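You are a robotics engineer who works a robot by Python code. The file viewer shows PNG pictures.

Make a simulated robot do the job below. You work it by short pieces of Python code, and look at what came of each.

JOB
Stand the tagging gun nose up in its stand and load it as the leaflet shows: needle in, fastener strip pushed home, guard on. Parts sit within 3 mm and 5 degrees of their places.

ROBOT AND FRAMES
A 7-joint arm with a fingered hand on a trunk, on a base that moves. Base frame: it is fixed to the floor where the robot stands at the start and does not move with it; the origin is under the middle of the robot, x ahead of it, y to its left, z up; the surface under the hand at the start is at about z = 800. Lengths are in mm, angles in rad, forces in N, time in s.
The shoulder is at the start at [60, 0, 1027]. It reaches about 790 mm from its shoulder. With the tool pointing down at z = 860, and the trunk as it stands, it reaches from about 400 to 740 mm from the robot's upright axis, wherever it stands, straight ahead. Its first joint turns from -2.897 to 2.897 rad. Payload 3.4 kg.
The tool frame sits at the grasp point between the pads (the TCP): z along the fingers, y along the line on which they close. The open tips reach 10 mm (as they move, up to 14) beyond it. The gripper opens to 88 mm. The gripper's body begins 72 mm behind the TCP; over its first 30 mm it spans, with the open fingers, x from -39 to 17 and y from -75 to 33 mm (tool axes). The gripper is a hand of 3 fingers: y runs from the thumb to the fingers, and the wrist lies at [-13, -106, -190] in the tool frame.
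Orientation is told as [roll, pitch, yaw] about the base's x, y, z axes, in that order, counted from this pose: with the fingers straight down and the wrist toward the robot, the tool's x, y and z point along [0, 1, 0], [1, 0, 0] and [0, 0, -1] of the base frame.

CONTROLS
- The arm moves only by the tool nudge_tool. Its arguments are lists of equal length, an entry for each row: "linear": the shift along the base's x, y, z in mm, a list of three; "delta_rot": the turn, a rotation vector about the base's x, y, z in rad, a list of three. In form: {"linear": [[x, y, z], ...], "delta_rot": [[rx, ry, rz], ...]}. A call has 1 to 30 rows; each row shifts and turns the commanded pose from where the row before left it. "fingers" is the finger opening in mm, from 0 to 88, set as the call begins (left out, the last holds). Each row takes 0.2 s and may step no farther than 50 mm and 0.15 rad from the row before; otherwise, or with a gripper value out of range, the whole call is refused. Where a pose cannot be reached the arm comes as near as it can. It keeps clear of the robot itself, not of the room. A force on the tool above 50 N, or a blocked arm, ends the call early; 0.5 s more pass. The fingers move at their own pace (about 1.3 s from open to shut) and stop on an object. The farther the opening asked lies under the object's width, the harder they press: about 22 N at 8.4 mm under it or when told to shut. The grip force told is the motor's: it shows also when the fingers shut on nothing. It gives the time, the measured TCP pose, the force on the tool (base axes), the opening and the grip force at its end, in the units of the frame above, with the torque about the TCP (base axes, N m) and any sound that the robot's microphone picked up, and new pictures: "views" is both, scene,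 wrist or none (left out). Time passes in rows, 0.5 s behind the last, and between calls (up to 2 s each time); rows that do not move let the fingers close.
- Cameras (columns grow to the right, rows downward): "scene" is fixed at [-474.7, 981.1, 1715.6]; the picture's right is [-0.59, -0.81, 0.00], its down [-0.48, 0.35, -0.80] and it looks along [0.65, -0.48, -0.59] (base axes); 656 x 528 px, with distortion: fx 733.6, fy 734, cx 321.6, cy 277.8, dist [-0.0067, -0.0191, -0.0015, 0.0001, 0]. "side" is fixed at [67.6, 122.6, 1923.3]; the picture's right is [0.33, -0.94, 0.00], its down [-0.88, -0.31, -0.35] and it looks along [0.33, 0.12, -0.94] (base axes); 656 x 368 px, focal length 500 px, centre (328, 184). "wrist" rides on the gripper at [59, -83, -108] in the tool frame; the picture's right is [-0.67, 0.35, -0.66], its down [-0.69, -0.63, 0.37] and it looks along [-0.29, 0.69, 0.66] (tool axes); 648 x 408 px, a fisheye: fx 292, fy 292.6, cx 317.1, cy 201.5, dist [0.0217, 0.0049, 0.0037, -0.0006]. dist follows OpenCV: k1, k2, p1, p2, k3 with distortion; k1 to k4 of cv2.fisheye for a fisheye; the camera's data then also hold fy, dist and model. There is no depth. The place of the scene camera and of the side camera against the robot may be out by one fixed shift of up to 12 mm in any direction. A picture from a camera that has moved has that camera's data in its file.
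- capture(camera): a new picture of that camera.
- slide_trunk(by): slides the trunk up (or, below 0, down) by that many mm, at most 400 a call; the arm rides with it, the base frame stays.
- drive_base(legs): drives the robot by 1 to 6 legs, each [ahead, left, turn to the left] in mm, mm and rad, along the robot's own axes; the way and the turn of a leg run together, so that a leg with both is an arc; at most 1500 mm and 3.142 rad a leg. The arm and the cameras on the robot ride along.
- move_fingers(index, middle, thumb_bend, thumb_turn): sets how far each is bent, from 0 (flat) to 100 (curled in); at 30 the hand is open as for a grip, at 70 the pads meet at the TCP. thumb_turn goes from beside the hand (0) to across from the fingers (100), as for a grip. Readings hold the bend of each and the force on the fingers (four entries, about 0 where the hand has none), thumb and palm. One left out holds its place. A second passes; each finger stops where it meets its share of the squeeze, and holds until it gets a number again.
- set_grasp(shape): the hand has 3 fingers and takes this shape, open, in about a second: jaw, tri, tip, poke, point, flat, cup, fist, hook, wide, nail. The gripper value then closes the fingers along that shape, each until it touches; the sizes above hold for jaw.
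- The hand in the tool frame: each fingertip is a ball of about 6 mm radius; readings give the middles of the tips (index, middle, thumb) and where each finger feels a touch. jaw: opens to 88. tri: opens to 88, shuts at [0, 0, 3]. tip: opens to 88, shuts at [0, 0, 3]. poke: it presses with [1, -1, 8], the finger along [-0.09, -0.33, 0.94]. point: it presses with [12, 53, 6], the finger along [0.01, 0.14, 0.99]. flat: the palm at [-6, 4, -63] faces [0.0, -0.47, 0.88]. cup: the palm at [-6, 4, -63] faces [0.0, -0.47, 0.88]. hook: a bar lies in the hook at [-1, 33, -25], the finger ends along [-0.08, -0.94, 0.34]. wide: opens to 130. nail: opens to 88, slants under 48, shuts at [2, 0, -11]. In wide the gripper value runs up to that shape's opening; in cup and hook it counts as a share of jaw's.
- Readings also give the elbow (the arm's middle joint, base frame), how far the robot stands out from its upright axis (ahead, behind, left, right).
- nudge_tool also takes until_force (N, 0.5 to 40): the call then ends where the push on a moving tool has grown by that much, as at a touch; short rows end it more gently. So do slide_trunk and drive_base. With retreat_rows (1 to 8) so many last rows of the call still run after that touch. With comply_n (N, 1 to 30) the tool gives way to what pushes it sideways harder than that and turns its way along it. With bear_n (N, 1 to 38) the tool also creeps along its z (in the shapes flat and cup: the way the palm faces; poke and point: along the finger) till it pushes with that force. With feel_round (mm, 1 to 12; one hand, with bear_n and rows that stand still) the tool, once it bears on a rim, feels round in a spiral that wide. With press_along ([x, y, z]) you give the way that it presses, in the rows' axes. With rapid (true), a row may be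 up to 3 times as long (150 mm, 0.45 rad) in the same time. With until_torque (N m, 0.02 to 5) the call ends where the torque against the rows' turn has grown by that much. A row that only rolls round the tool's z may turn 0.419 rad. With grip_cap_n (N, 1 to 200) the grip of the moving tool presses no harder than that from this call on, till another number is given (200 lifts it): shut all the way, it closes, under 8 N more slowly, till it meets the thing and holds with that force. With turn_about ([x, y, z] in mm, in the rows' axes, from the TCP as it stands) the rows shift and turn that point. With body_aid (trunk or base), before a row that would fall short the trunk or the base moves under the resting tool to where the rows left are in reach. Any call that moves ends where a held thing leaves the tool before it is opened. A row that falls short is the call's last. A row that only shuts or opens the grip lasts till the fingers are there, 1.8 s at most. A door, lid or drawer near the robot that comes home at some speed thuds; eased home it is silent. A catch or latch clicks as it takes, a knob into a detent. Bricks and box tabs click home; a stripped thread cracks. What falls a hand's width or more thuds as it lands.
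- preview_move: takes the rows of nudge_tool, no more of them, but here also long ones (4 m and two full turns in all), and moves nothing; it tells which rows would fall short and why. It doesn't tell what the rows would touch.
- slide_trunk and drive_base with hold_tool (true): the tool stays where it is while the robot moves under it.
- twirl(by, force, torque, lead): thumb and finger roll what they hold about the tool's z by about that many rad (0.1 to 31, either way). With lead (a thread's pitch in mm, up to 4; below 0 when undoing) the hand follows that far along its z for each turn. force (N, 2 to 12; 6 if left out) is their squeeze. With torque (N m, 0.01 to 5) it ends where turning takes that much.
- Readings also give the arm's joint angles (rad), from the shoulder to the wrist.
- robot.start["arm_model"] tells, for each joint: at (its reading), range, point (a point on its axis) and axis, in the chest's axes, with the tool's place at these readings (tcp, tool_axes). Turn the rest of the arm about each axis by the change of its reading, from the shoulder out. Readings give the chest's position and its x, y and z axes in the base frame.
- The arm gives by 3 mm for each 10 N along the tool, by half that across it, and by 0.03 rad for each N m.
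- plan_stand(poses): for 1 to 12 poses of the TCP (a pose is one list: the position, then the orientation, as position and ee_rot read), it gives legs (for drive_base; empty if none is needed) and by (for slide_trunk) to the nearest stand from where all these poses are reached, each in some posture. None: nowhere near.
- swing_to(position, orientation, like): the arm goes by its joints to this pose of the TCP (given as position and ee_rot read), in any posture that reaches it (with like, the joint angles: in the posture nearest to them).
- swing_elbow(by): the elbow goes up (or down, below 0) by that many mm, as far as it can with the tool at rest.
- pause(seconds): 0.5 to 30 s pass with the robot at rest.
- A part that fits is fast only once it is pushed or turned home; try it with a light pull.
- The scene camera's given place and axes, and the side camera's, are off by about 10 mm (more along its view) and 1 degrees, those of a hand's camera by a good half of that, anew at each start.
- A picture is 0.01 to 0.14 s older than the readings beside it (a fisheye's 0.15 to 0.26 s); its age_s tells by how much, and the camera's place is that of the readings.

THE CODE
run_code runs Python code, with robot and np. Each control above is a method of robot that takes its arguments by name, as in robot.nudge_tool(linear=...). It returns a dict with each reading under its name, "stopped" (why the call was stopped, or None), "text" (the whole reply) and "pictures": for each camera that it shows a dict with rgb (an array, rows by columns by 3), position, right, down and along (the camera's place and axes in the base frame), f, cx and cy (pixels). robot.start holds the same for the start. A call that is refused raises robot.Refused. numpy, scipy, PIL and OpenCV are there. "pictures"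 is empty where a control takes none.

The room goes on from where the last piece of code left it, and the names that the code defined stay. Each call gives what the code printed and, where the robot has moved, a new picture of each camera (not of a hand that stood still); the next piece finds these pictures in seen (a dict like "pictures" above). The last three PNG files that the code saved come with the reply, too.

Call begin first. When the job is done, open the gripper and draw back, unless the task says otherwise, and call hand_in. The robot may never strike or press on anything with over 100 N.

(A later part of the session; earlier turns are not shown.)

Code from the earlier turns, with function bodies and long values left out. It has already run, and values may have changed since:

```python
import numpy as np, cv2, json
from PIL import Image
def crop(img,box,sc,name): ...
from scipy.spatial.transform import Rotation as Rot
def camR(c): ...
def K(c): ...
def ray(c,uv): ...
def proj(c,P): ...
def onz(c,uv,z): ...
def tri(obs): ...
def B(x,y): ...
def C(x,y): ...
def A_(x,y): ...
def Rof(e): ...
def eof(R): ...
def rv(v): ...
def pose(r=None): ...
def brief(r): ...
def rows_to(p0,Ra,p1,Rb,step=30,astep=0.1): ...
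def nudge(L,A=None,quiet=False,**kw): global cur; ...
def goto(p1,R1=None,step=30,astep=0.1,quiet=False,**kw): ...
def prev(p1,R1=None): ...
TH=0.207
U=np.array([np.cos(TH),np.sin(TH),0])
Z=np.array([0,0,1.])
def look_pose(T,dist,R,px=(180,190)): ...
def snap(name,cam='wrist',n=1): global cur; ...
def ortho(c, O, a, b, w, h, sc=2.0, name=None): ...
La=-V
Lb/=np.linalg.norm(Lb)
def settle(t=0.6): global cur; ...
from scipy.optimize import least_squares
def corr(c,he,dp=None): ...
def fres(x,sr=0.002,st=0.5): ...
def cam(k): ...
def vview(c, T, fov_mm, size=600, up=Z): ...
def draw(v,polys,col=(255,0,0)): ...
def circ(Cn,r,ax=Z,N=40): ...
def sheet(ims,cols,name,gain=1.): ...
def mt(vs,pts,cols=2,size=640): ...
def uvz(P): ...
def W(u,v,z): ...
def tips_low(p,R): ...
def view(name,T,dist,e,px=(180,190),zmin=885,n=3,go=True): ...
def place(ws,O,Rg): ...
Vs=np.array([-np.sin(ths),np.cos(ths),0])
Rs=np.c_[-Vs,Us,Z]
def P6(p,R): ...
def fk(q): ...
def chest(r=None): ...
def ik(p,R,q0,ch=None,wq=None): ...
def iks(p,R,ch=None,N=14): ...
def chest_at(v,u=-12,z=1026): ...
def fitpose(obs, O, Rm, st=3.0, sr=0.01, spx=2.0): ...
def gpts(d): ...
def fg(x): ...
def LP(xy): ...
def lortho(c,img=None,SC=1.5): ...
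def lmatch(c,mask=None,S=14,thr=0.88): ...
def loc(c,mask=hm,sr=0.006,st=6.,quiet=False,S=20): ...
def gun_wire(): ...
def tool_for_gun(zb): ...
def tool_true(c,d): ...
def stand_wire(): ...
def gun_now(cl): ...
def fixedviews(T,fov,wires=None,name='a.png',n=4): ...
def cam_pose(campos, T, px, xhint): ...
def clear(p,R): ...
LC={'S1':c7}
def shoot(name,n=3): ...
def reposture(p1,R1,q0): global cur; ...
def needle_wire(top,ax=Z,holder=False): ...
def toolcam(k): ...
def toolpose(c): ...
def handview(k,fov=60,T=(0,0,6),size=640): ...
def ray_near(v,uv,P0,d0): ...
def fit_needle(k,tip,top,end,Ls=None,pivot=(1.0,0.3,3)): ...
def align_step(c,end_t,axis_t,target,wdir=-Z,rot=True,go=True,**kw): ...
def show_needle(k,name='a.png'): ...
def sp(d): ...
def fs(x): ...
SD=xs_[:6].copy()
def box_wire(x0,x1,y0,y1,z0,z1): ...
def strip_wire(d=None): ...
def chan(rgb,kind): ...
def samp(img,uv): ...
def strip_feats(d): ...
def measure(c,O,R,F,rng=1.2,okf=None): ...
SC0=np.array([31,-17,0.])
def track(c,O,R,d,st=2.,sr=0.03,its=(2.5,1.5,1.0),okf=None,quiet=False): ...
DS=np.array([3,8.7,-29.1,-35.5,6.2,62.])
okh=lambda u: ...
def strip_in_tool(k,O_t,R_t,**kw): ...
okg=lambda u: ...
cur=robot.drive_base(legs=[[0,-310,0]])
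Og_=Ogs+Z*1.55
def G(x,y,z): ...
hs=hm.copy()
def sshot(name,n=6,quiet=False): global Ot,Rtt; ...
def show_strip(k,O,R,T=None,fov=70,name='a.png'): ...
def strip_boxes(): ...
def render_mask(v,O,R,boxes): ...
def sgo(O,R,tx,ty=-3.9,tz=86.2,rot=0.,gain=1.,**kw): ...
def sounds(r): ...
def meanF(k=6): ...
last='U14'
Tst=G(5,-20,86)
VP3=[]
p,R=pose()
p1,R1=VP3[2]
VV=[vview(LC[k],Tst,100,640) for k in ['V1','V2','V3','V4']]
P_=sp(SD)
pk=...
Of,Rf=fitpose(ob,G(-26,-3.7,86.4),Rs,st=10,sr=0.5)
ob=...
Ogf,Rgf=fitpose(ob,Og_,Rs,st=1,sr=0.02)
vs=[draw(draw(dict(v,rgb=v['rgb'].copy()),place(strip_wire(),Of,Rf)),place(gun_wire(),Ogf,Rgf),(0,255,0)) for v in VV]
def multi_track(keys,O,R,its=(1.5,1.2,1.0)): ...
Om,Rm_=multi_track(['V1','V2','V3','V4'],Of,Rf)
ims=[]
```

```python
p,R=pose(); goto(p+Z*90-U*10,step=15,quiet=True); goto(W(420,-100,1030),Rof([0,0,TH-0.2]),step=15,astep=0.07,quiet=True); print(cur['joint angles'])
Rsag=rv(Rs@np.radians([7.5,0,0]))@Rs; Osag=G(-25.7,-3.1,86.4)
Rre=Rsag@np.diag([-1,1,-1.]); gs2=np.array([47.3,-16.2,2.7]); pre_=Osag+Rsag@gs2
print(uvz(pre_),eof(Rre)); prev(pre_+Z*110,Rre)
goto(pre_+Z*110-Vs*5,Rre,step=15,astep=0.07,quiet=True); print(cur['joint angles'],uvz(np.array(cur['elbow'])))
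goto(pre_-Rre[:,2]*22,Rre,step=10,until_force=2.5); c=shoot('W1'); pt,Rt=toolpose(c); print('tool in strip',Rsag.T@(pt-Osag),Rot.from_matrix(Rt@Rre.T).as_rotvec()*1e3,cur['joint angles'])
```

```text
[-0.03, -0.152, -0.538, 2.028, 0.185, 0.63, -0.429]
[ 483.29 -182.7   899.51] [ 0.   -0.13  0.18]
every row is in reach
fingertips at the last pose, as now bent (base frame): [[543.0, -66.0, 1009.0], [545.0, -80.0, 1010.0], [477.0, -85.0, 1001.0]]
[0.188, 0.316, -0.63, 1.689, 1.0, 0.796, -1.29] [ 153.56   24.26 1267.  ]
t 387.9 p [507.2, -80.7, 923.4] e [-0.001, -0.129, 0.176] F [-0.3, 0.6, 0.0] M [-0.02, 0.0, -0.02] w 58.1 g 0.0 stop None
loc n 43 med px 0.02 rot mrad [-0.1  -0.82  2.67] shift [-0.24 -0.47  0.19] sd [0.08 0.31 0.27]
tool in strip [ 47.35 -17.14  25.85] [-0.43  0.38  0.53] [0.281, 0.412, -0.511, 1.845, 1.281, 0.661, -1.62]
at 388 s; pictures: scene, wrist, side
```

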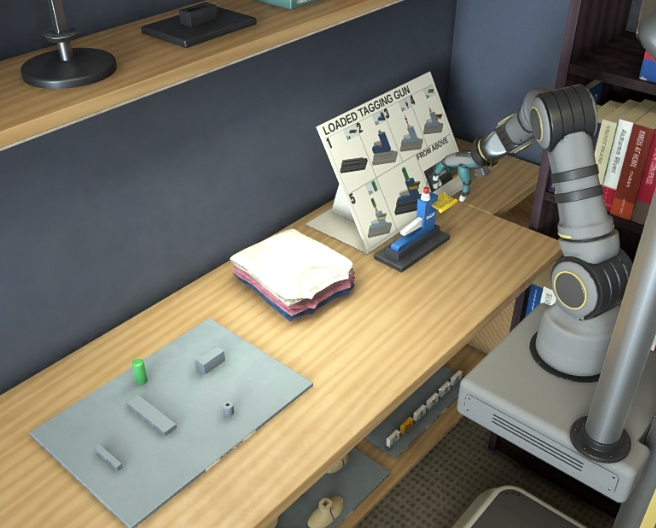

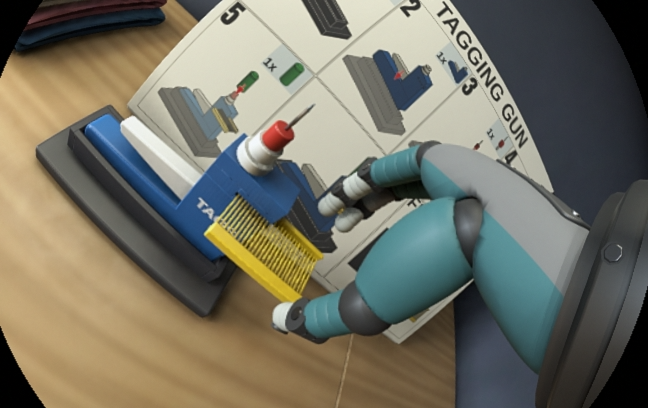

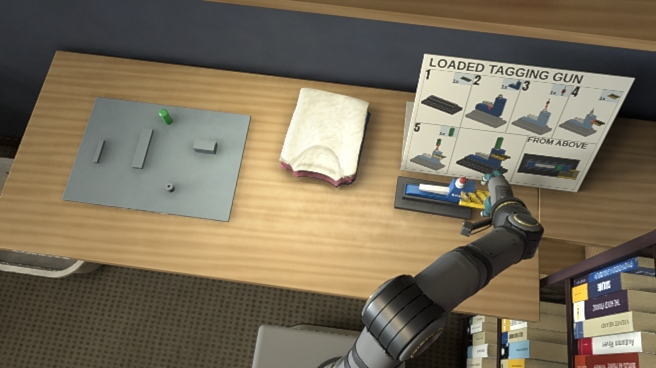

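```python
d=pre_-pt; nudge([d/6]*6,until_force=2); c=shoot('W2'); pt,Rt=toolpose(c); print('tool in strip',Rsag.T@(pt-Osag))
d=pre_-pt
if np.linalg.norm(d)>0.6:
    nudge([d*0.8],quiet=True); c=shoot('W2'); pt,Rt=toolpose(c); print('tool in strip',Rsag.T@(pt-Osag))
nudge([[0,0,0]]*3,fingers=44,quiet=True)
r=nudge([[0,0,0]]*8,fingers=15,grip_cap_n=7.5); print(r['finger forces'],r.get('touch'),r.get('mean force'))
c=shoot('W3',n=4); pt,Rt=toolpose(c)
okg=lambda u: not (u[0]>275 and u[1]>272) and not (u[0]>345)
def strip_now(k,O,R,its=(1.5,1.2,1.0)):
    F=[f for f in strip_feats(DS) if not (f[0][1]>-2 and f[0][0]<33) and not (f[4]=='ridge' and f[0][1]>-10 and f[0][0]<27)]; Pm=np.array([f[0] for f in F],float)-SC0
    for rng in its:
        j,uv,nn=measure(LC[k],O,R,F,rng,okg); C0=O+R@SC0
        f=lambda x: np.r_[((proj(LC[k],C0+x[:3]+Pm[j]@(rv(x[3:6])@R).T)-uv)*nn).sum(1)/0.15,x[:3]/2,x[3:]/0.05]
        so=least_squares(f,np.zeros(6),loss='cauchy',x_scale='jac'); R=rv(so.x[3:6])@R; O=C0+so.x[:3]-R@SC0
    print(k,len(j),'lead',Rs.T@(O-Og_),'rot deg',np.degrees(Rot.from_matrix(Rs.T@R).as_rotvec())); return O,R
O,R=strip_now('W3',Osag,Rsag,its=(2.5,1.5,1.2)); Ot=Rt.T@(O-pt); Rtt=Rt.T@R; print(Ot)
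show_strip('W3',O,R,G(0,-15,88),90)
```

```text
t 390.2 p [511.3, -79.8, 898.3] e [0.001, -0.129, 0.176] F [0.6, 0.7, -0.4] M [0.04, 0.03, -0.03] w 58.1 g 0.1 stop None
loc n 43 med px 0.02 rot mrad [ 0.45 -2.04  2.77] shift [-0.64 -0.02  0.02] sd [0.07 0.2  0.23]
tool in strip [ 48.02 -16.08   1.96]
loc n 42 med px 0.02 rot mrad [-1.36 -2.    1.71] shift [-0.26  1.16 -0.72] sd [0.07 0.21 0.24]
tool in strip [ 47.16 -15.46   2.76]
t 395.6 p [511.1, -78.2, 899.7] e [0.001, -0.129, 0.176] F [-0.4, -1.0, -0.4] M [0.0, 0.02, 0.0] w 31.7 g 7.4 stop None
[4.1, 3.9, 0.0, 0.0, 8.2, 0.0] [[7.1, 17.6, 3.6], [-7.3, 18.0, 3.3], [0.0, -20.0, 3.7]] [0.14, -0.06, 0.33]
loc n 42 med px 0.02 rot mrad [-1.41 -2.04  1.73] shift [-0.3   1.11 -0.72] sd [0.07 0.2  0.23]
W3 120 lead [-25.71  -3.29  87.22] rot deg [ 7.59  0.17 -0.16]
[47.2  15.44  1.91]
at 396 s; pictures: scene, wrist, side, a.png
```

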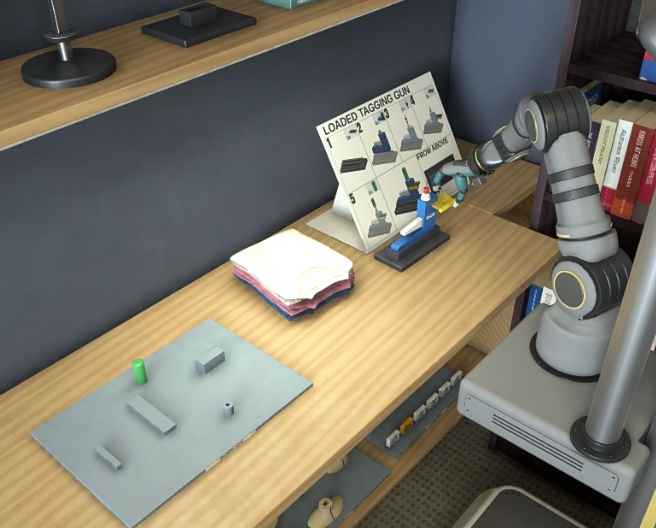

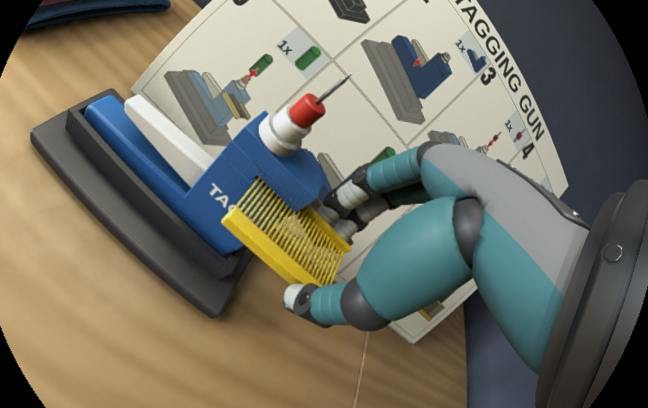

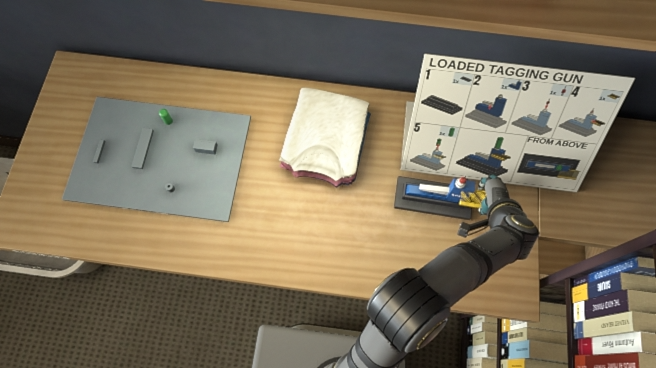

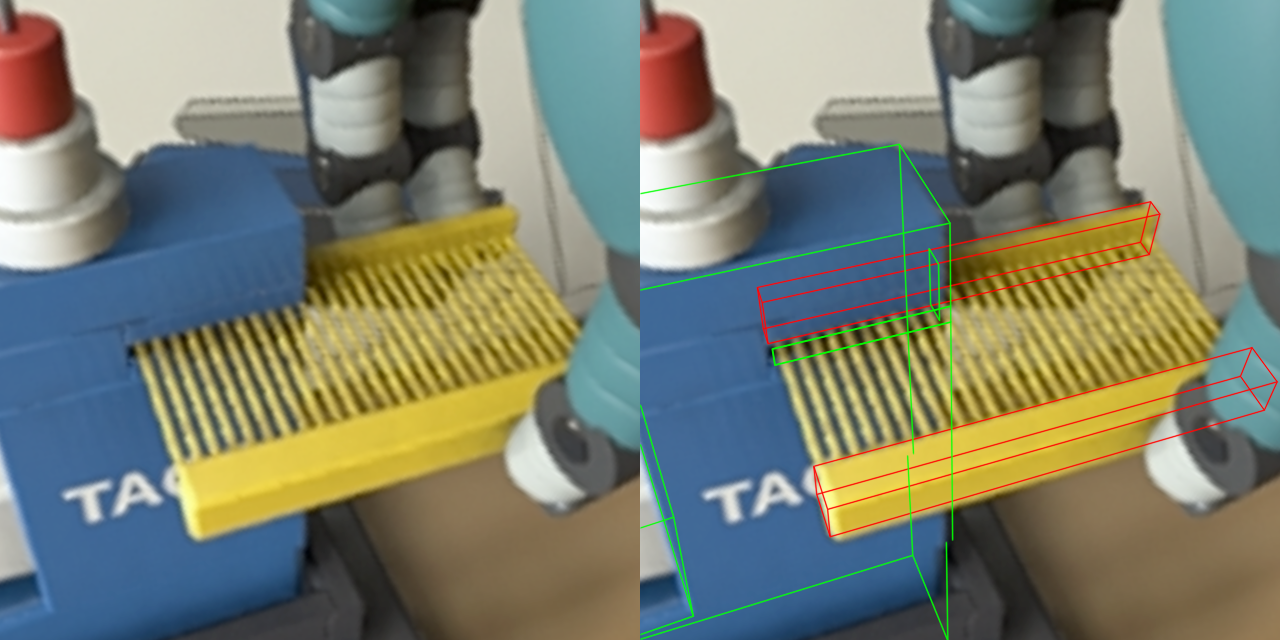

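```python
def wshot(name,n=3):
    global O,R,Ot,Rtt,last
    settle(); snap(name,n=n); c,d=loc(cam(name),mask=hs,quiet=True); LC[name]=c; pt,Rt=toolpose(c); last=name
    O,R=strip_now(name,pt+Rt@Ot,Rt@Rtt); Ot=Rt.T@(O-pt); Rtt=Rt.T@R; return c
def gview(c,T=None,fov=60):
    v=vview(c,G(-15,-10,88) if T is None else T,fov,640); draw(v,place(gun_wire(),Og_,Rs),(0,255,0)); draw(v,stand_wire(),(255,0,0)); return v
ims=[]
for i in range(2):
    pt,Rt=toolpose(LC['W3'] if i==0 else c); piv=O+R@np.array([20,0,0.])-pt
    w_=Rs@np.array([-np.radians(7.5)/2,0,0])
    nudge([[0,0,0]]*6,[w_/6]*6,turn_about=list(map(float,piv)),quiet=True); meanF(); c=wshot('W4_%d'%i); ims.append(gview(c))
r=nudge([[0,0,0]]*5,fingers=15,grip_cap_n=18,quiet=True); print(r['finger forces'],r.get('touch')); meanF(); c=wshot('W5'); ims.append(gview(c)); ims.append(gview(c,G(-70,-10,30),200))
sheet(ims,2,'a.png',1.2)
```

```text
mean F in gun axes [ 0.53 -0.    0.17] []
W4_0 119 lead [-25.83  -4.47  86.9 ] rot deg [ 3.76  0.7  -0.22]
mean F in gun axes [ 1.26  0.38 -0.01] []
W4_1 112 lead [-25.88  -4.77  86.95] rot deg [-0.38  1.18 -0.41]
[8.9, 8.2, 0.1, 0.0, 17.0, 0.0] [[8.0, 17.0, 3.7], [-7.0, 16.8, 2.9], [-0.9, -19.6, 2.9]]
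mean F in gun axes [ 1.08  0.2  -0.2 ] []
W5 115 lead [-25.91  -5.41  87.05] rot deg [ 0.67  0.4  -0.12]
at 406 s; pictures: scene, wrist, side, a.png
```

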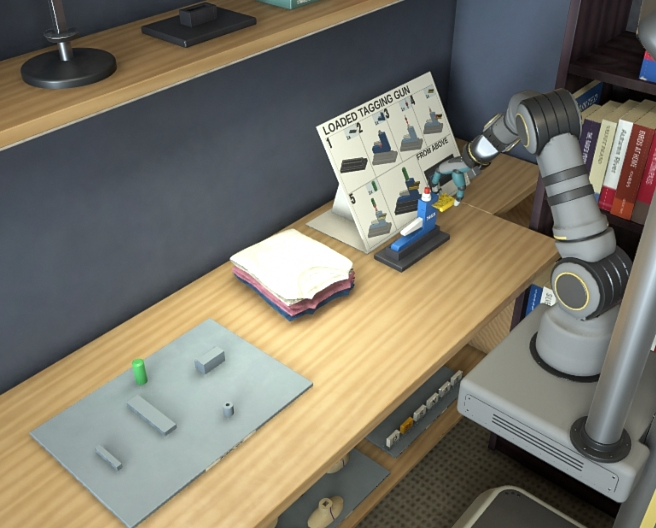

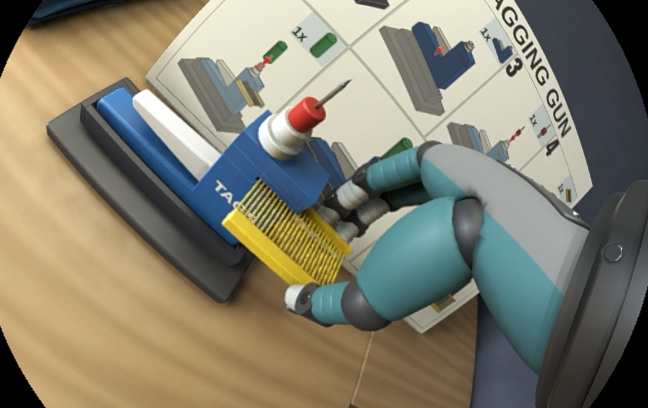

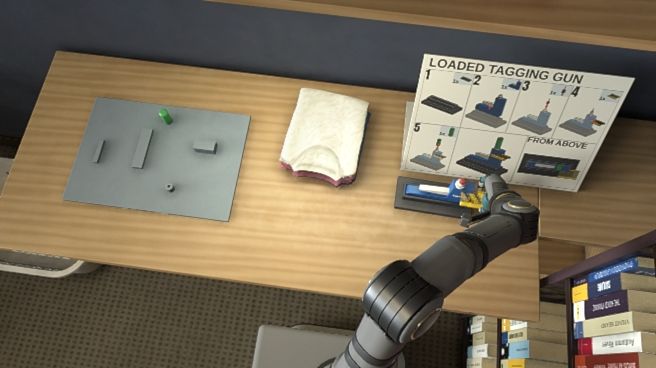

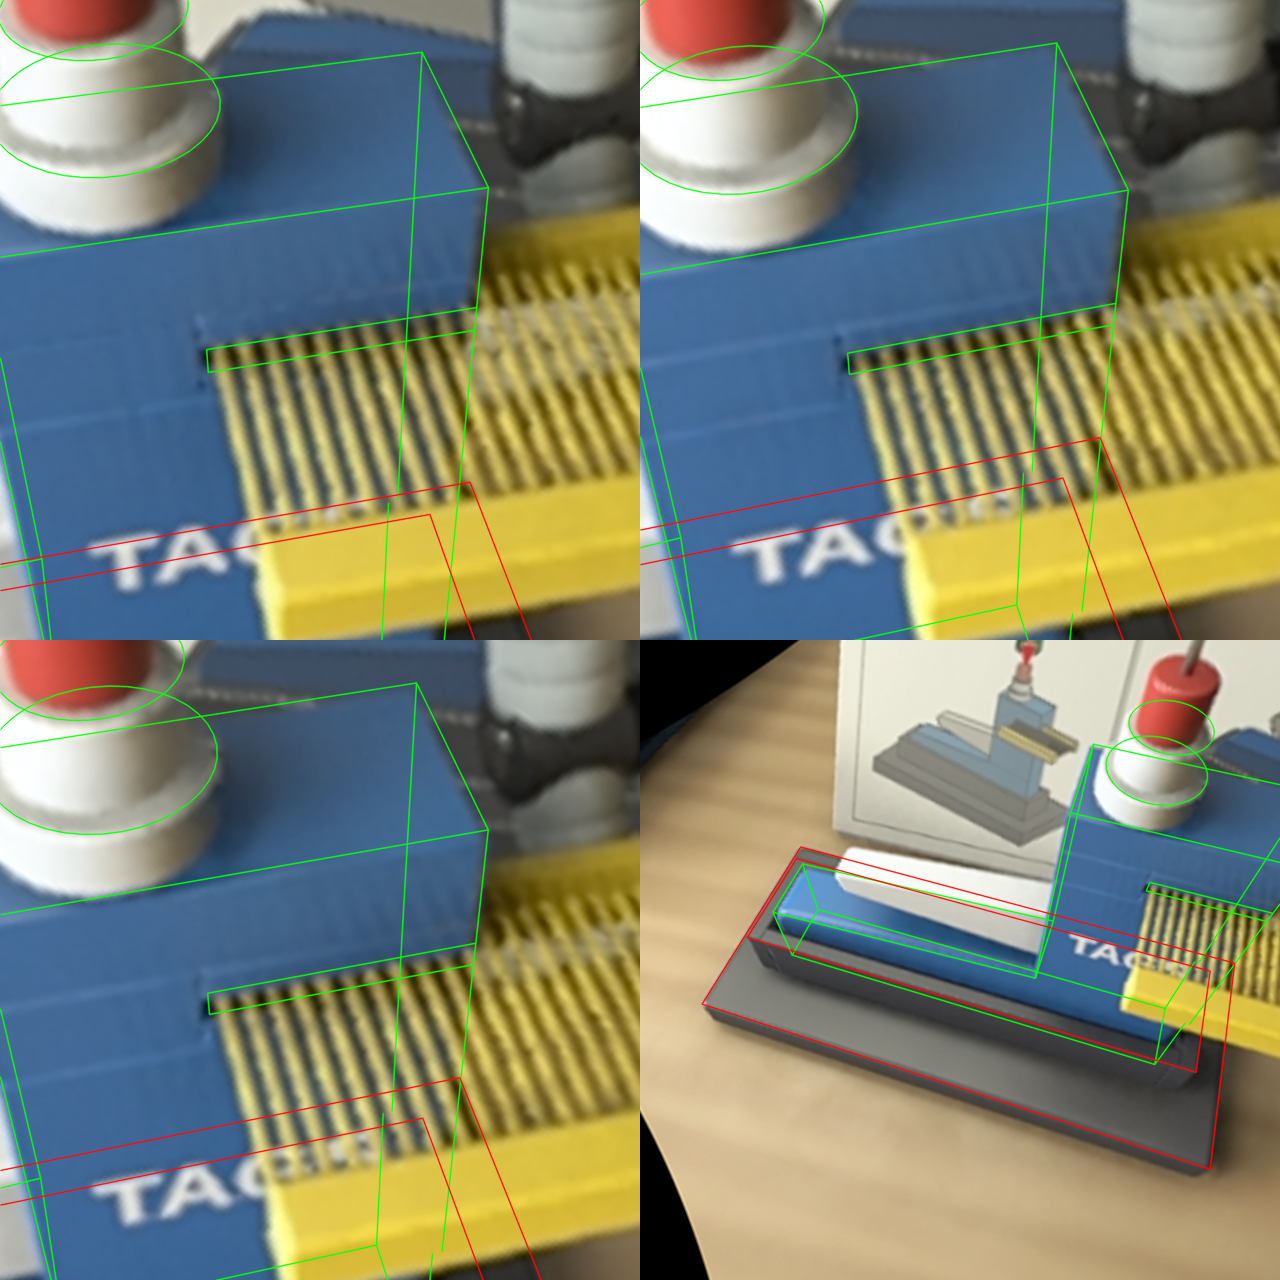

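```python
nudge([Rs@np.array([0,0.75,-0.2])]*2,quiet=True); meanF(); c=wshot('W6')
ims=[]
for i in range(6):
    r=nudge([Rs@np.array([-0.2,0,-0.06])]*4,quiet=True); s1=sounds(r)
    r=nudge([[0,0,0]]*5,quiet=True); F=Rs.T@np.array(r['mean force']); print('F',F,s1,sounds(r),r['finger forces'])
    c=wshot('W7_%d'%i)
    if i%2==1 or F[0]>9: ims+=[gview(c),gview(c,G(-70,-10,30),200)]
    if F[0]>9 or (Rs.T@(O-Og_))[0]<-28.5: break
sheet(ims[-4:],2,'a.png',1.2)
```

```text
mean F in gun axes [ 0.48 -0.06 -0.02] []
W6 116 lead [-25.91  -3.06  87.7 ] rot deg [0.72 0.69 0.16]
F [ 0.51 -0.38  0.01] [] [] [9.4, 9.2, 0.0, 0.0, 18.6, 0.0]
W7_0 116 lead [-25.92  -3.09  87.75] rot deg [0.71 0.75 0.14]
F [ 2.49 -0.5   0.37] [] [] [9.5, 8.8, 0.0, 0.0, 18.7, 0.0]
W7_1 113 lead [-26.55  -2.62  88.75] rot deg [ 0.73  2.26 -0.31]
F [ 3.89 -0.21  1.23] [] [] [9.7, 8.8, 0.0, 0.0, 18.7, 0.1]
W7_2 110 lead [-26.34  -2.85  88.28] rot deg [ 0.77  2.59 -0.5 ]
F [ 4.29 -0.4   1.38] [] [] [9.6, 7.8, 0.0, 0.1, 17.6, 0.0]
W7_3 112 lead [-26.28  -2.86  88.37] rot deg [ 0.54  2.9  -0.71]
F [ 6.61 -1.03  2.35] [] [] [9.6, 8.2, 0.0, 0.1, 18.8, 0.0]
W7_4 109 lead [-26.32  -2.5   88.23] rot deg [ 0.46  2.94 -0.37]
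F [ 8.69 -0.86  3.26] [] [] [9.9, 8.3, 0.0, 0.0, 18.8, 0.0]
W7_5 107 lead [-26.04  -2.73  87.8 ] rot deg [ 0.71  3.27 -0.75]
at 425 s; pictures: scene, wrist, side, a.png
```

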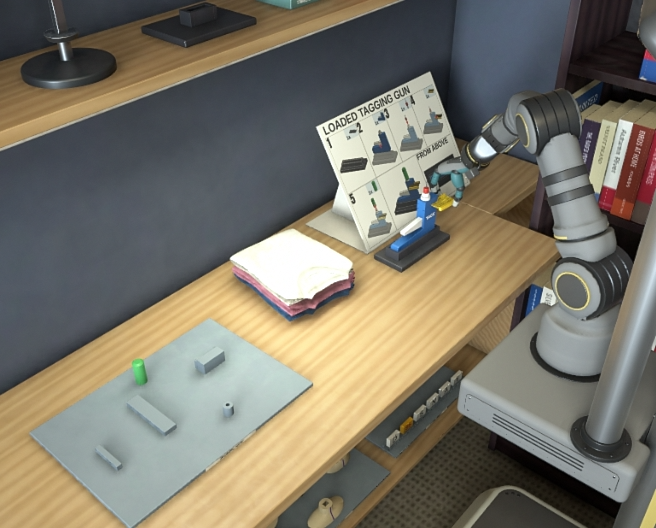

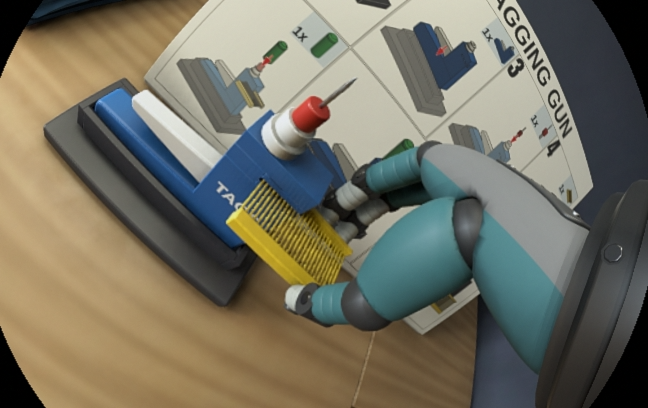

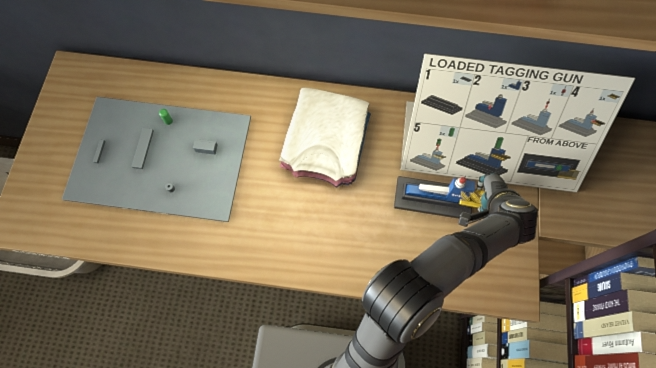

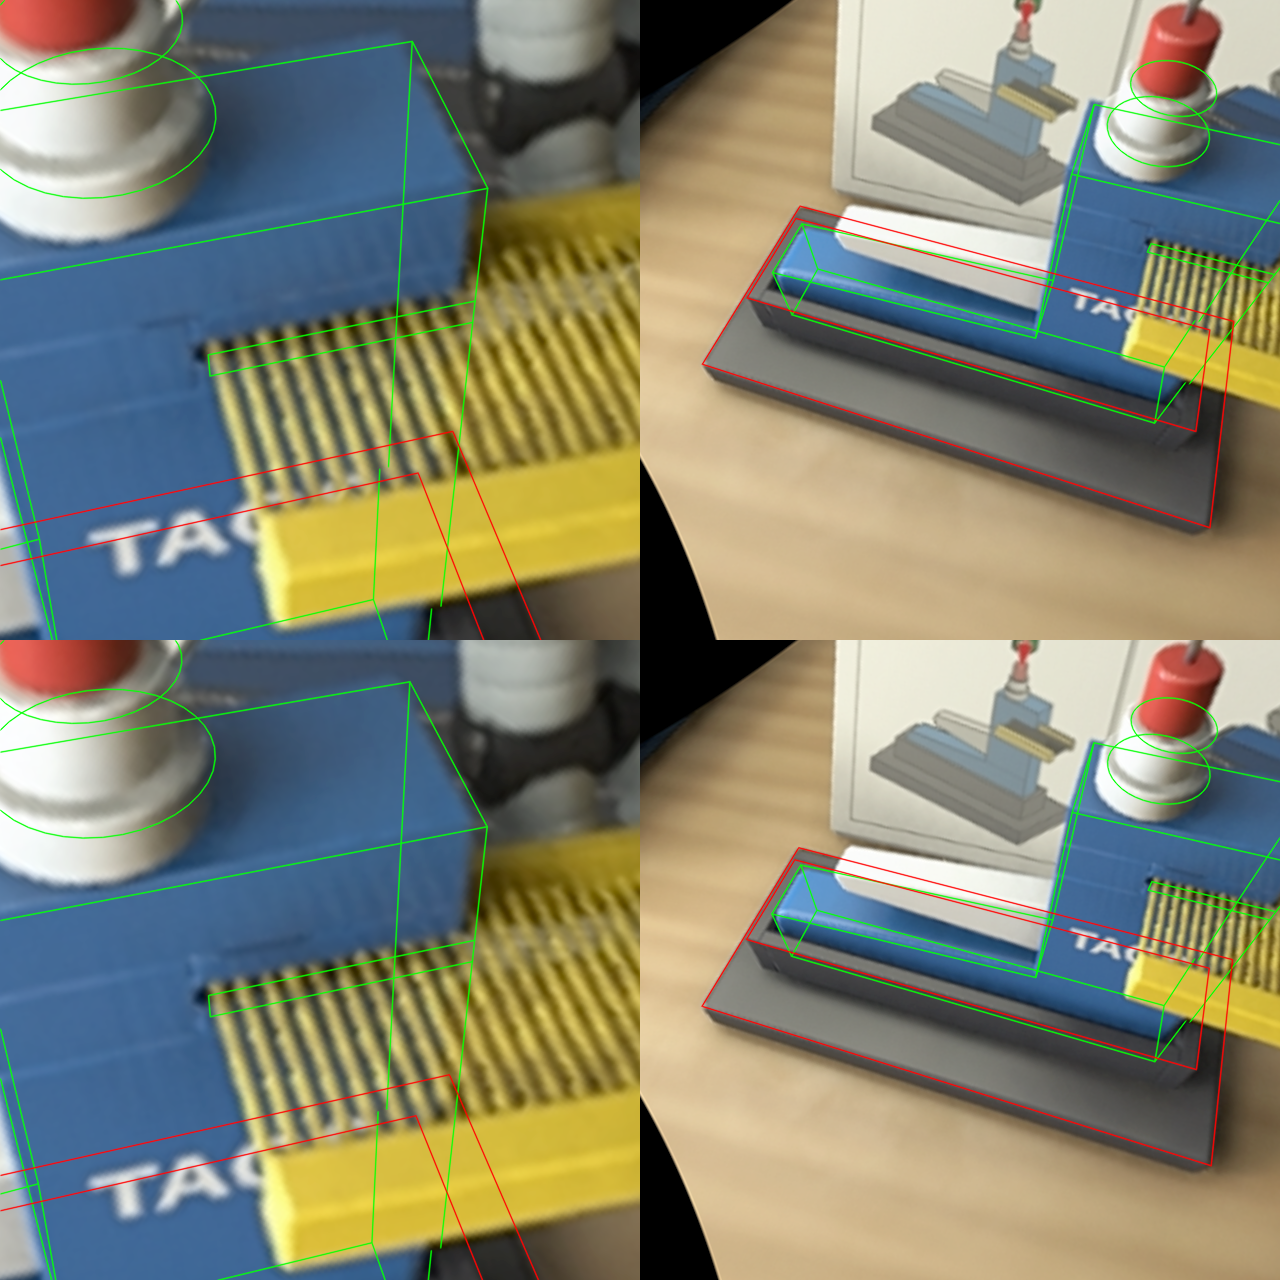

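```python
ims=[]
for i,dx in enumerate([2.5,2.3,2.0]):
    r=nudge([Rs@np.array([dx/4,0,0.3*dx/4*(i<2)])]*4,quiet=True); s1=sounds(r)
    r=nudge([[0,0,0]]*5,quiet=True); F=Rs.T@np.array(r['mean force']); print('F',F,s1,sounds(r))
    c=wshot('W8_%d'%i); ims.append(gview(c))
sheet(ims,2,'a.png',1.2)
```

```text
F [ 4.92 -0.07  1.51] [] []
W8_0 112 lead [-26.17  -3.23  88.16] rot deg [ 0.49  3.38 -0.86]
F [-0.16  0.09  0.42] [] []
W8_1 110 lead [-24.8   -3.09  87.47] rot deg [ 0.28  2.52 -1.12]
F [-0.29  0.37  0.15] [] []
W8_2 84 lead [-23.26  -3.03  86.33] rot deg [-1.46  1.33 -0.1 ]
at 434 s; pictures: scene, wrist, side, a.png
```

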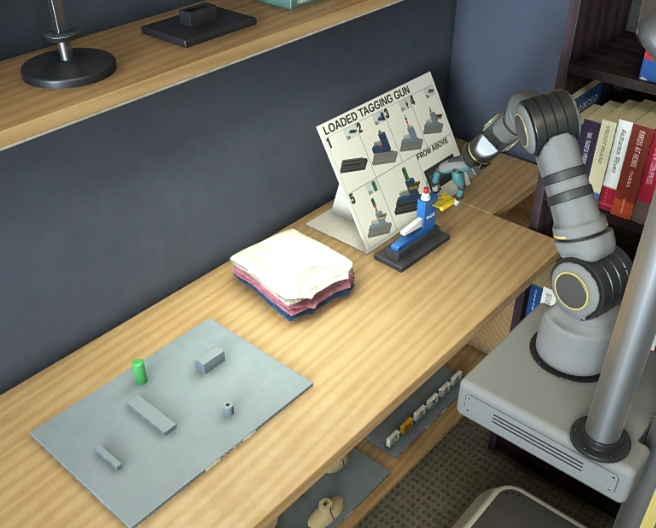

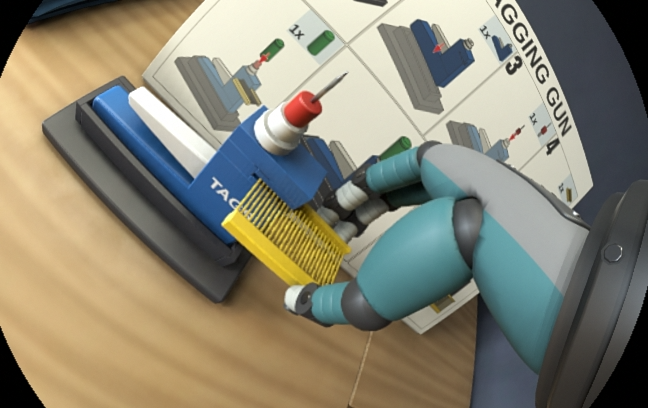

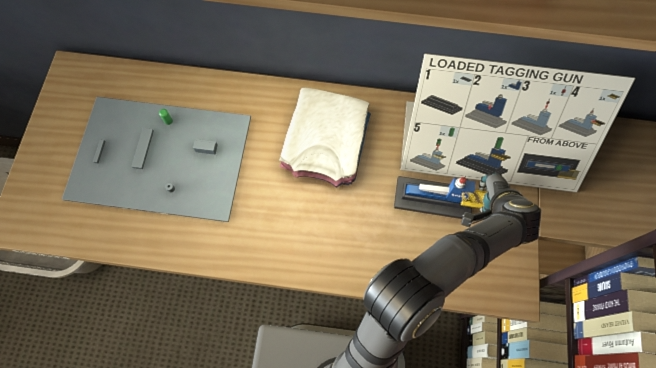

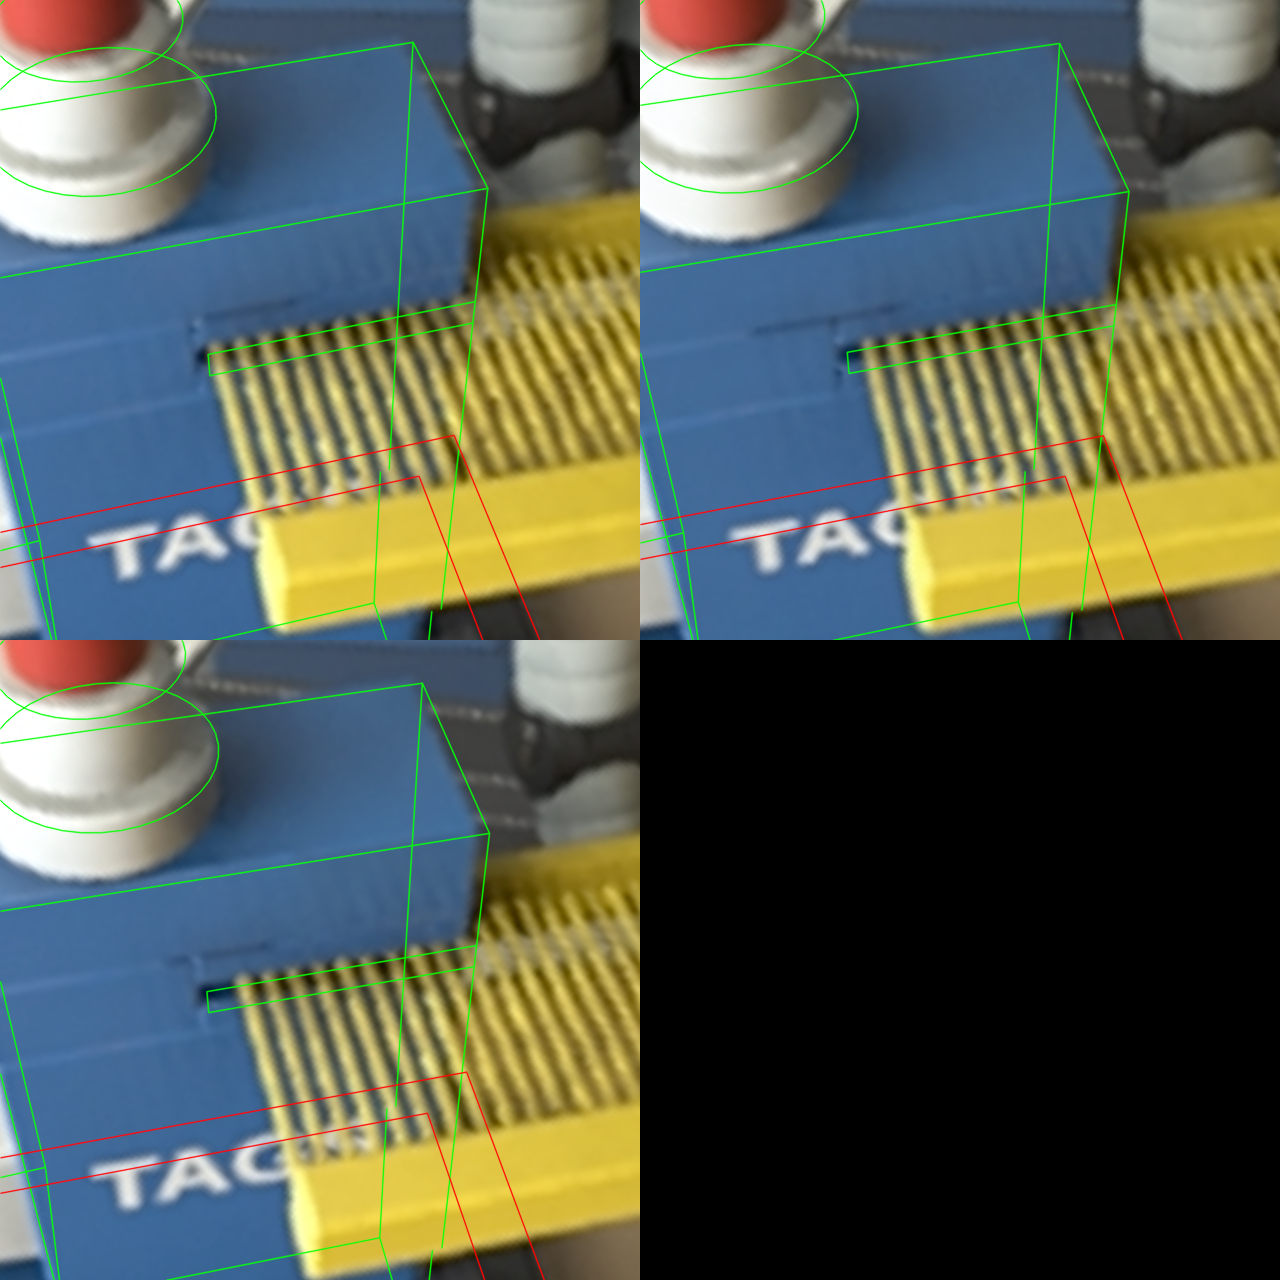

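```python
r=nudge([[0,0,0]]*4,fingers=15,grip_cap_n=22,quiet=True); print(r['finger forces'])
c=wshot('W9'); c=wshot('W9')
ims=[]
for i in range(16):
    e=Rot.from_matrix(Rs.T@R).as_rotvec(); l=Rs.T@(O-Og_); pt,Rt=toolpose(c)
    w_=np.array([0,-np.clip(e[1]-0.012,-0.015,0.015)*0.8,0]) if i>1 else np.zeros(3)
    piv=O+R@np.array([24,-5,0.])-pt
    d=np.array([-1.0,np.clip(-3.5-l[1],-.5,.5)*0.5,-0.3*(l[0]<-25.4)-0.3*np.clip(l[2]-87.5,0,1)])
    r=nudge([Rs@d/4]*4,[Rs@w_/4]*4,turn_about=list(map(float,piv)),quiet=True); s1=sounds(r)
    r=nudge([[0,0,0]]*5,quiet=True); F=Rs.T@np.array(r['mean force']); print('F',F,s1,sounds(r),r['finger forces'])
    c=wshot('W10_%d'%i); l=Rs.T@(O-Og_)
    if F[0]>14 or l[0]<-28.5 or l[2]>90.5 or s1 or Ot[0]<42.5: break
sheet([gview(c),gview(c,G(-70,-10,30),200)],2,'a.png',1.2); print(Ot)
```

```text
[10.5, 10.0, 0.0, 0.0, 20.6, 0.0]
W9 115 lead [-23.62  -3.34  86.51] rot deg [0.39 1.03 0.22]
W9 114 lead [-23.62  -3.27  86.36] rot deg [0.36 0.91 0.2 ]
F [0.12 0.16 0.09] [] [] [11.7, 10.7, 0.0, 0.1, 22.8, 0.1]
W10_0 112 lead [-23.07  -1.77  86.92] rot deg [ 0.35  0.64 -2.07]
F [-0.1  -0.05 -0.27] [] [] [10.5, 11.2, 0.1, 0.0, 21.8, 0.0]
W10_1 115 lead [-24.7   -2.97  86.58] rot deg [ 0.34  0.84 -0.39]
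F [ 0.28 -0.02  0.16] [] [] [10.5, 11.3, 0.0, 0.1, 21.7, 0.1]
W10_2 114 lead [-25.57  -3.07  86.98] rot deg [ 0.39  1.76 -0.15]
F [0.84 0.19 0.64] [] [] [11.3, 10.6, 0.1, 0.0, 21.5, 0.0]
W10_3 109 lead [-25.99  -5.21  87.51] rot deg [0.04 2.52 0.8 ]
F [ 2.93 -0.12  0.84] [] [] [12.3, 10.4, 0.0, 0.1, 22.8, 0.0]
W10_4 112 lead [-26.18  -3.86  87.38] rot deg [ 0.61  2.01 -0.6 ]
F [ 4.6  -0.82  1.76] [] [] [12.0, 10.3, 0.0, 0.1, 23.2, 0.1]
W10_5 112 lead [-26.87  -3.4   88.66] rot deg [ 0.57  1.92 -0.5 ]
F [5.48 0.22 2.25] [] [] [12.6, 10.6, 0.0, 0.0, 23.0, 0.1]
W10_6 114 lead [-26.91  -4.18  88.41] rot deg [ 0.45  1.86 -0.85]
F [ 7.32 -0.2   2.83] [] [] [12.2, 10.4, 0.1, 0.0, 22.7, 0.1]
W10_7 113 lead [-27.05  -3.83  88.7 ] rot deg [ 0.56  1.86 -0.83]
F [ 7.74 -1.18  3.06] [] [] [11.6, 10.2, 0.0, 0.1, 22.8, 0.0]
W10_8 108 lead [-27.    -2.78  88.88] rot deg [ 1.17  2.27 -1.7 ]
F [ 8.73 -1.1   3.68] [] [] [11.9, 9.8, 0.0, 0.0, 22.8, 0.0]
W10_9 111 lead [-27.29  -2.84  89.13] rot deg [ 0.9   2.22 -1.65]
F [9.43 0.42 4.03] [] [] [12.9, 10.3, 0.0, 0.1, 22.5, 0.1]
W10_10 109 lead [-27.24  -3.48  89.03] rot deg [ 1.01  2.21 -1.95]
F [11.34 -0.62  4.85] [] [] [12.5, 10.3, 0.0, 0.0, 22.8, 0.0]
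W10_11 106 lead [-27.31  -3.15  89.11] rot deg [ 1.04  2.48 -1.78]
F [10.96  0.11  4.49] [] [] [12.9, 10.4, 0.0, 0.0, 22.8, 0.0]
W10_12 109 lead [-27.77  -3.4   89.73] rot deg [ 1.08  1.91 -2.15]
F [11.55 -0.2   4.8 ] [] [] [12.9, 10.4, 0.0, 0.1, 22.8, 0.0]
W10_13 105 lead [-27.81  -3.23  89.56] rot deg [ 0.97  1.99 -2.12]
F [13.38 -0.05  5.71] [] [] [13.0, 10.1, 0.1, 0.1, 22.5, 0.0]
W10_14 106 lead [-27.72  -4.18  89.62] rot deg [ 1.33  2.46 -2.63]
F [13.23 -0.11  5.57] [] [] [13.2, 9.9, 0.0, 0.0, 22.3, 0.0]
W10_15 106 lead [-27.64  -4.18  89.24] rot deg [ 1.18  2.51 -2.54]
[42.84 16.06 -8.48]
at 480 s; pictures: scene, wrist, side, a.png
```

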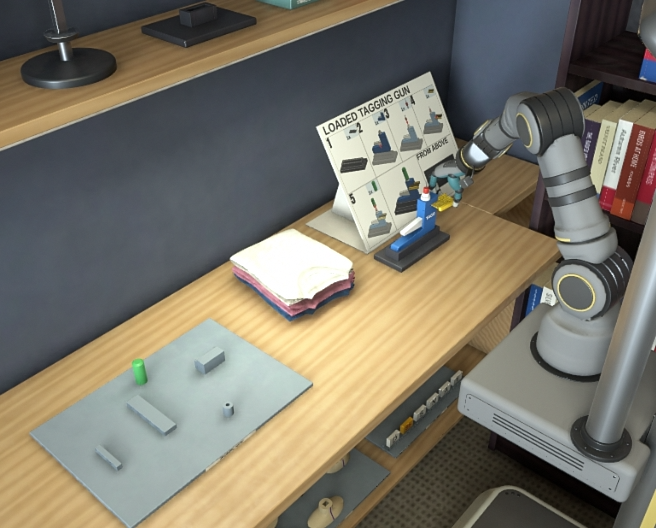

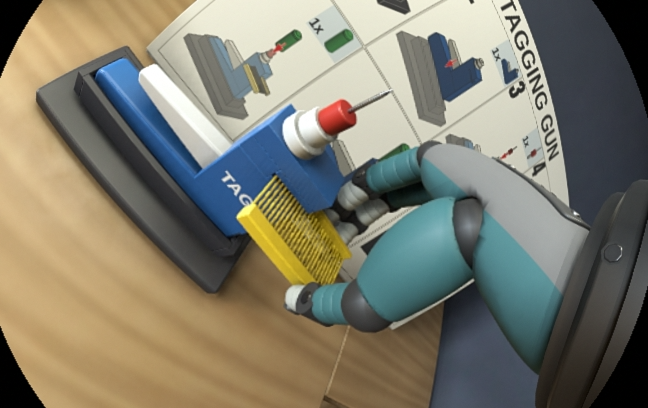

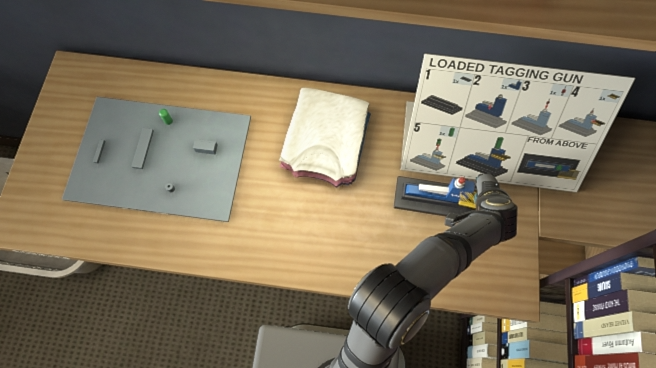

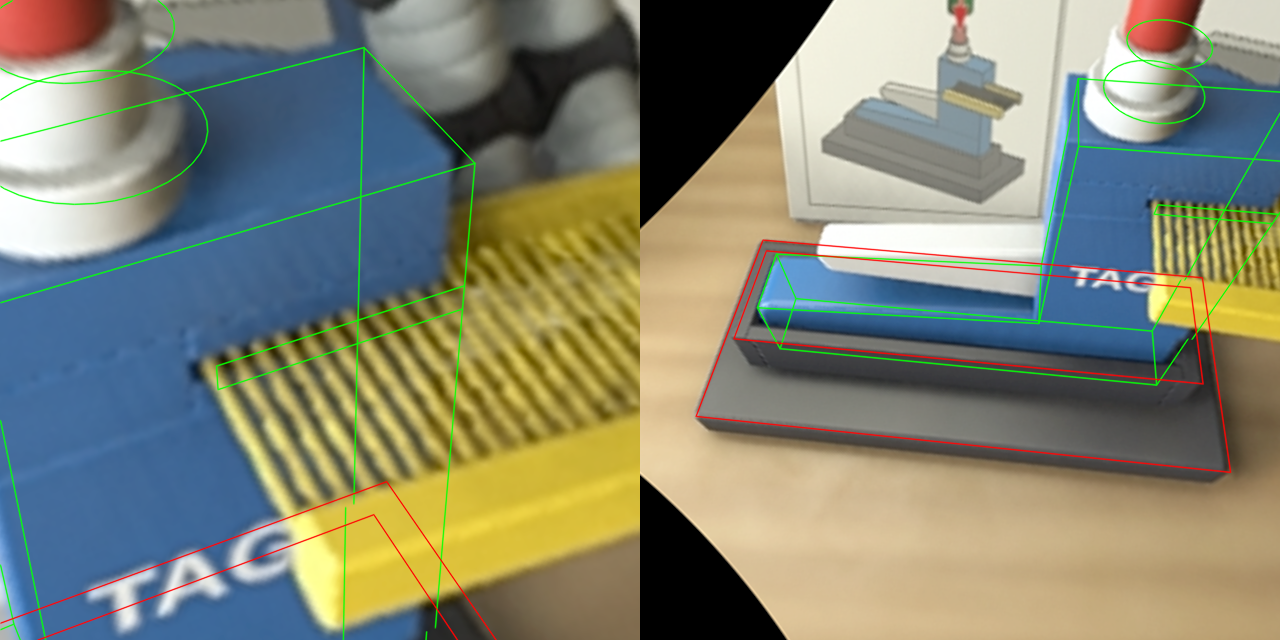

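```python
for i in range(14):
    e=Rot.from_matrix(Rs.T@R).as_rotvec(); l=Rs.T@(O-Og_); pt,Rt=toolpose(c)
    loaded=F[0]>1.0
    w_=np.array([0,0.018 if (F[0]>3 and eof(Rt)[0]**2>0) else -np.clip(e[1]-0.01,-0.02,0.02),0])
    piv=O+R@np.array([24,-5,0.])-pt
    d=np.array([1.2 if F[0]>3 else (0.6 if loaded else 0),np.clip(-3.5-l[1],-.5,.5)*0.6,0.25*(F[2]>1)])
    r=nudge([Rs@d/4]*4,[Rs@w_/4]*4,turn_about=list(map(float,piv)),quiet=True); s1=sounds(r)
    r=nudge([[0,0,0]]*5,quiet=True); F=Rs.T@np.array(r['mean force']); print('F',F,s1,sounds(r),r['finger forces'],r['ee_rot'])
    c=wshot('W11_%d'%i); l=Rs.T@(O-Og_)
    if F[0]<0.8: break
sheet([gview(c),gview(c,G(-70,-10,30),200)],2,'a.png',1.2); print(Ot,cur.get('touch'))
```

```text
F [13.53  0.21  5.69] [] [] [13.0, 10.1, 0.1, 0.0, 22.4, 0.1] [-0.148, -0.002, 0.164]
W11_0 106 lead [-28.07  -4.09  89.78] rot deg [ 0.93  2.49 -2.23]
F [12.16 -0.7   5.28] [] [] [12.1, 9.7, 0.1, 0.0, 22.3, 0.1] [-0.13, -0.004, 0.168]
W11_1 106 lead [-28.14  -3.29  89.77] rot deg [ 1.12  2.45 -2.21]
F [ 9.62 -0.97  4.06] [] [] [12.0, 9.8, 0.0, 0.0, 22.1, 0.1] [-0.112, 0.001, 0.174]
W11_2 105 lead [-27.94  -2.98  89.29] rot deg [ 1.08  2.39 -2.29]
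F [9.75 0.2  3.88] [] [] [12.5, 10.3, 0.0, 0.0, 22.3, 0.0] [-0.087, 0.002, 0.172]
W11_3 106 lead [-27.59  -3.44  88.66] rot deg [ 1.08  2.69 -2.33]
F [ 7.99 -0.02  3.01] [] [] [12.2, 10.1, 0.1, 0.1, 22.2, 0.0] [-0.078, -0.001, 0.176]
W11_4 109 lead [-27.6   -3.27  88.7 ] rot deg [ 1.04  2.72 -2.13]
F [5.22 0.21 1.97] [] [] [12.0, 10.2, 0.1, 0.1, 22.0, 0.1] [-0.058, 0.005, 0.172]
W11_5 108 lead [-26.99  -3.88  87.85] rot deg [ 1.1   3.04 -2.49]
F [5.54 0.23 1.93] [] [] [11.5, 10.9, 0.1, 0.0, 22.2, 0.0] [-0.037, 0.001, 0.169]
W11_6 108 lead [-26.88  -3.3   87.63] rot deg [ 1.19  3.05 -2.07]
F [3.79 0.45 1.85] [] [] [11.6, 10.7, 0.1, 0.0, 21.9, 0.0] [-0.022, 0.004, 0.178]
W11_7 109 lead [-26.88  -4.1   87.68] rot deg [ 0.9   3.42 -1.47]
F [2.03 0.01 0.32] [] [] [11.2, 10.7, 0.0, 0.1, 21.7, 0.0] [0.003, 0.003, 0.176]
W11_8 108 lead [-26.89  -3.95  87.83] rot deg [ 0.77  3.45 -1.45]
F [0.78 0.28 0.14] [] [] [11.0, 11.0, 0.0, 0.1, 21.8, 0.0] [-0.012, 0.003, 0.177]
W11_9 111 lead [-26.84  -5.23  87.86] rot deg [ 0.77  3.35 -0.32]
[46.17 14.61 -1.93] [[8.2, 15.9, 2.6], [-7.7, 17.4, 2.7], [-0.9, -19.9, 3.5]]
at 508 s; pictures: scene, wrist, side, a.png
```

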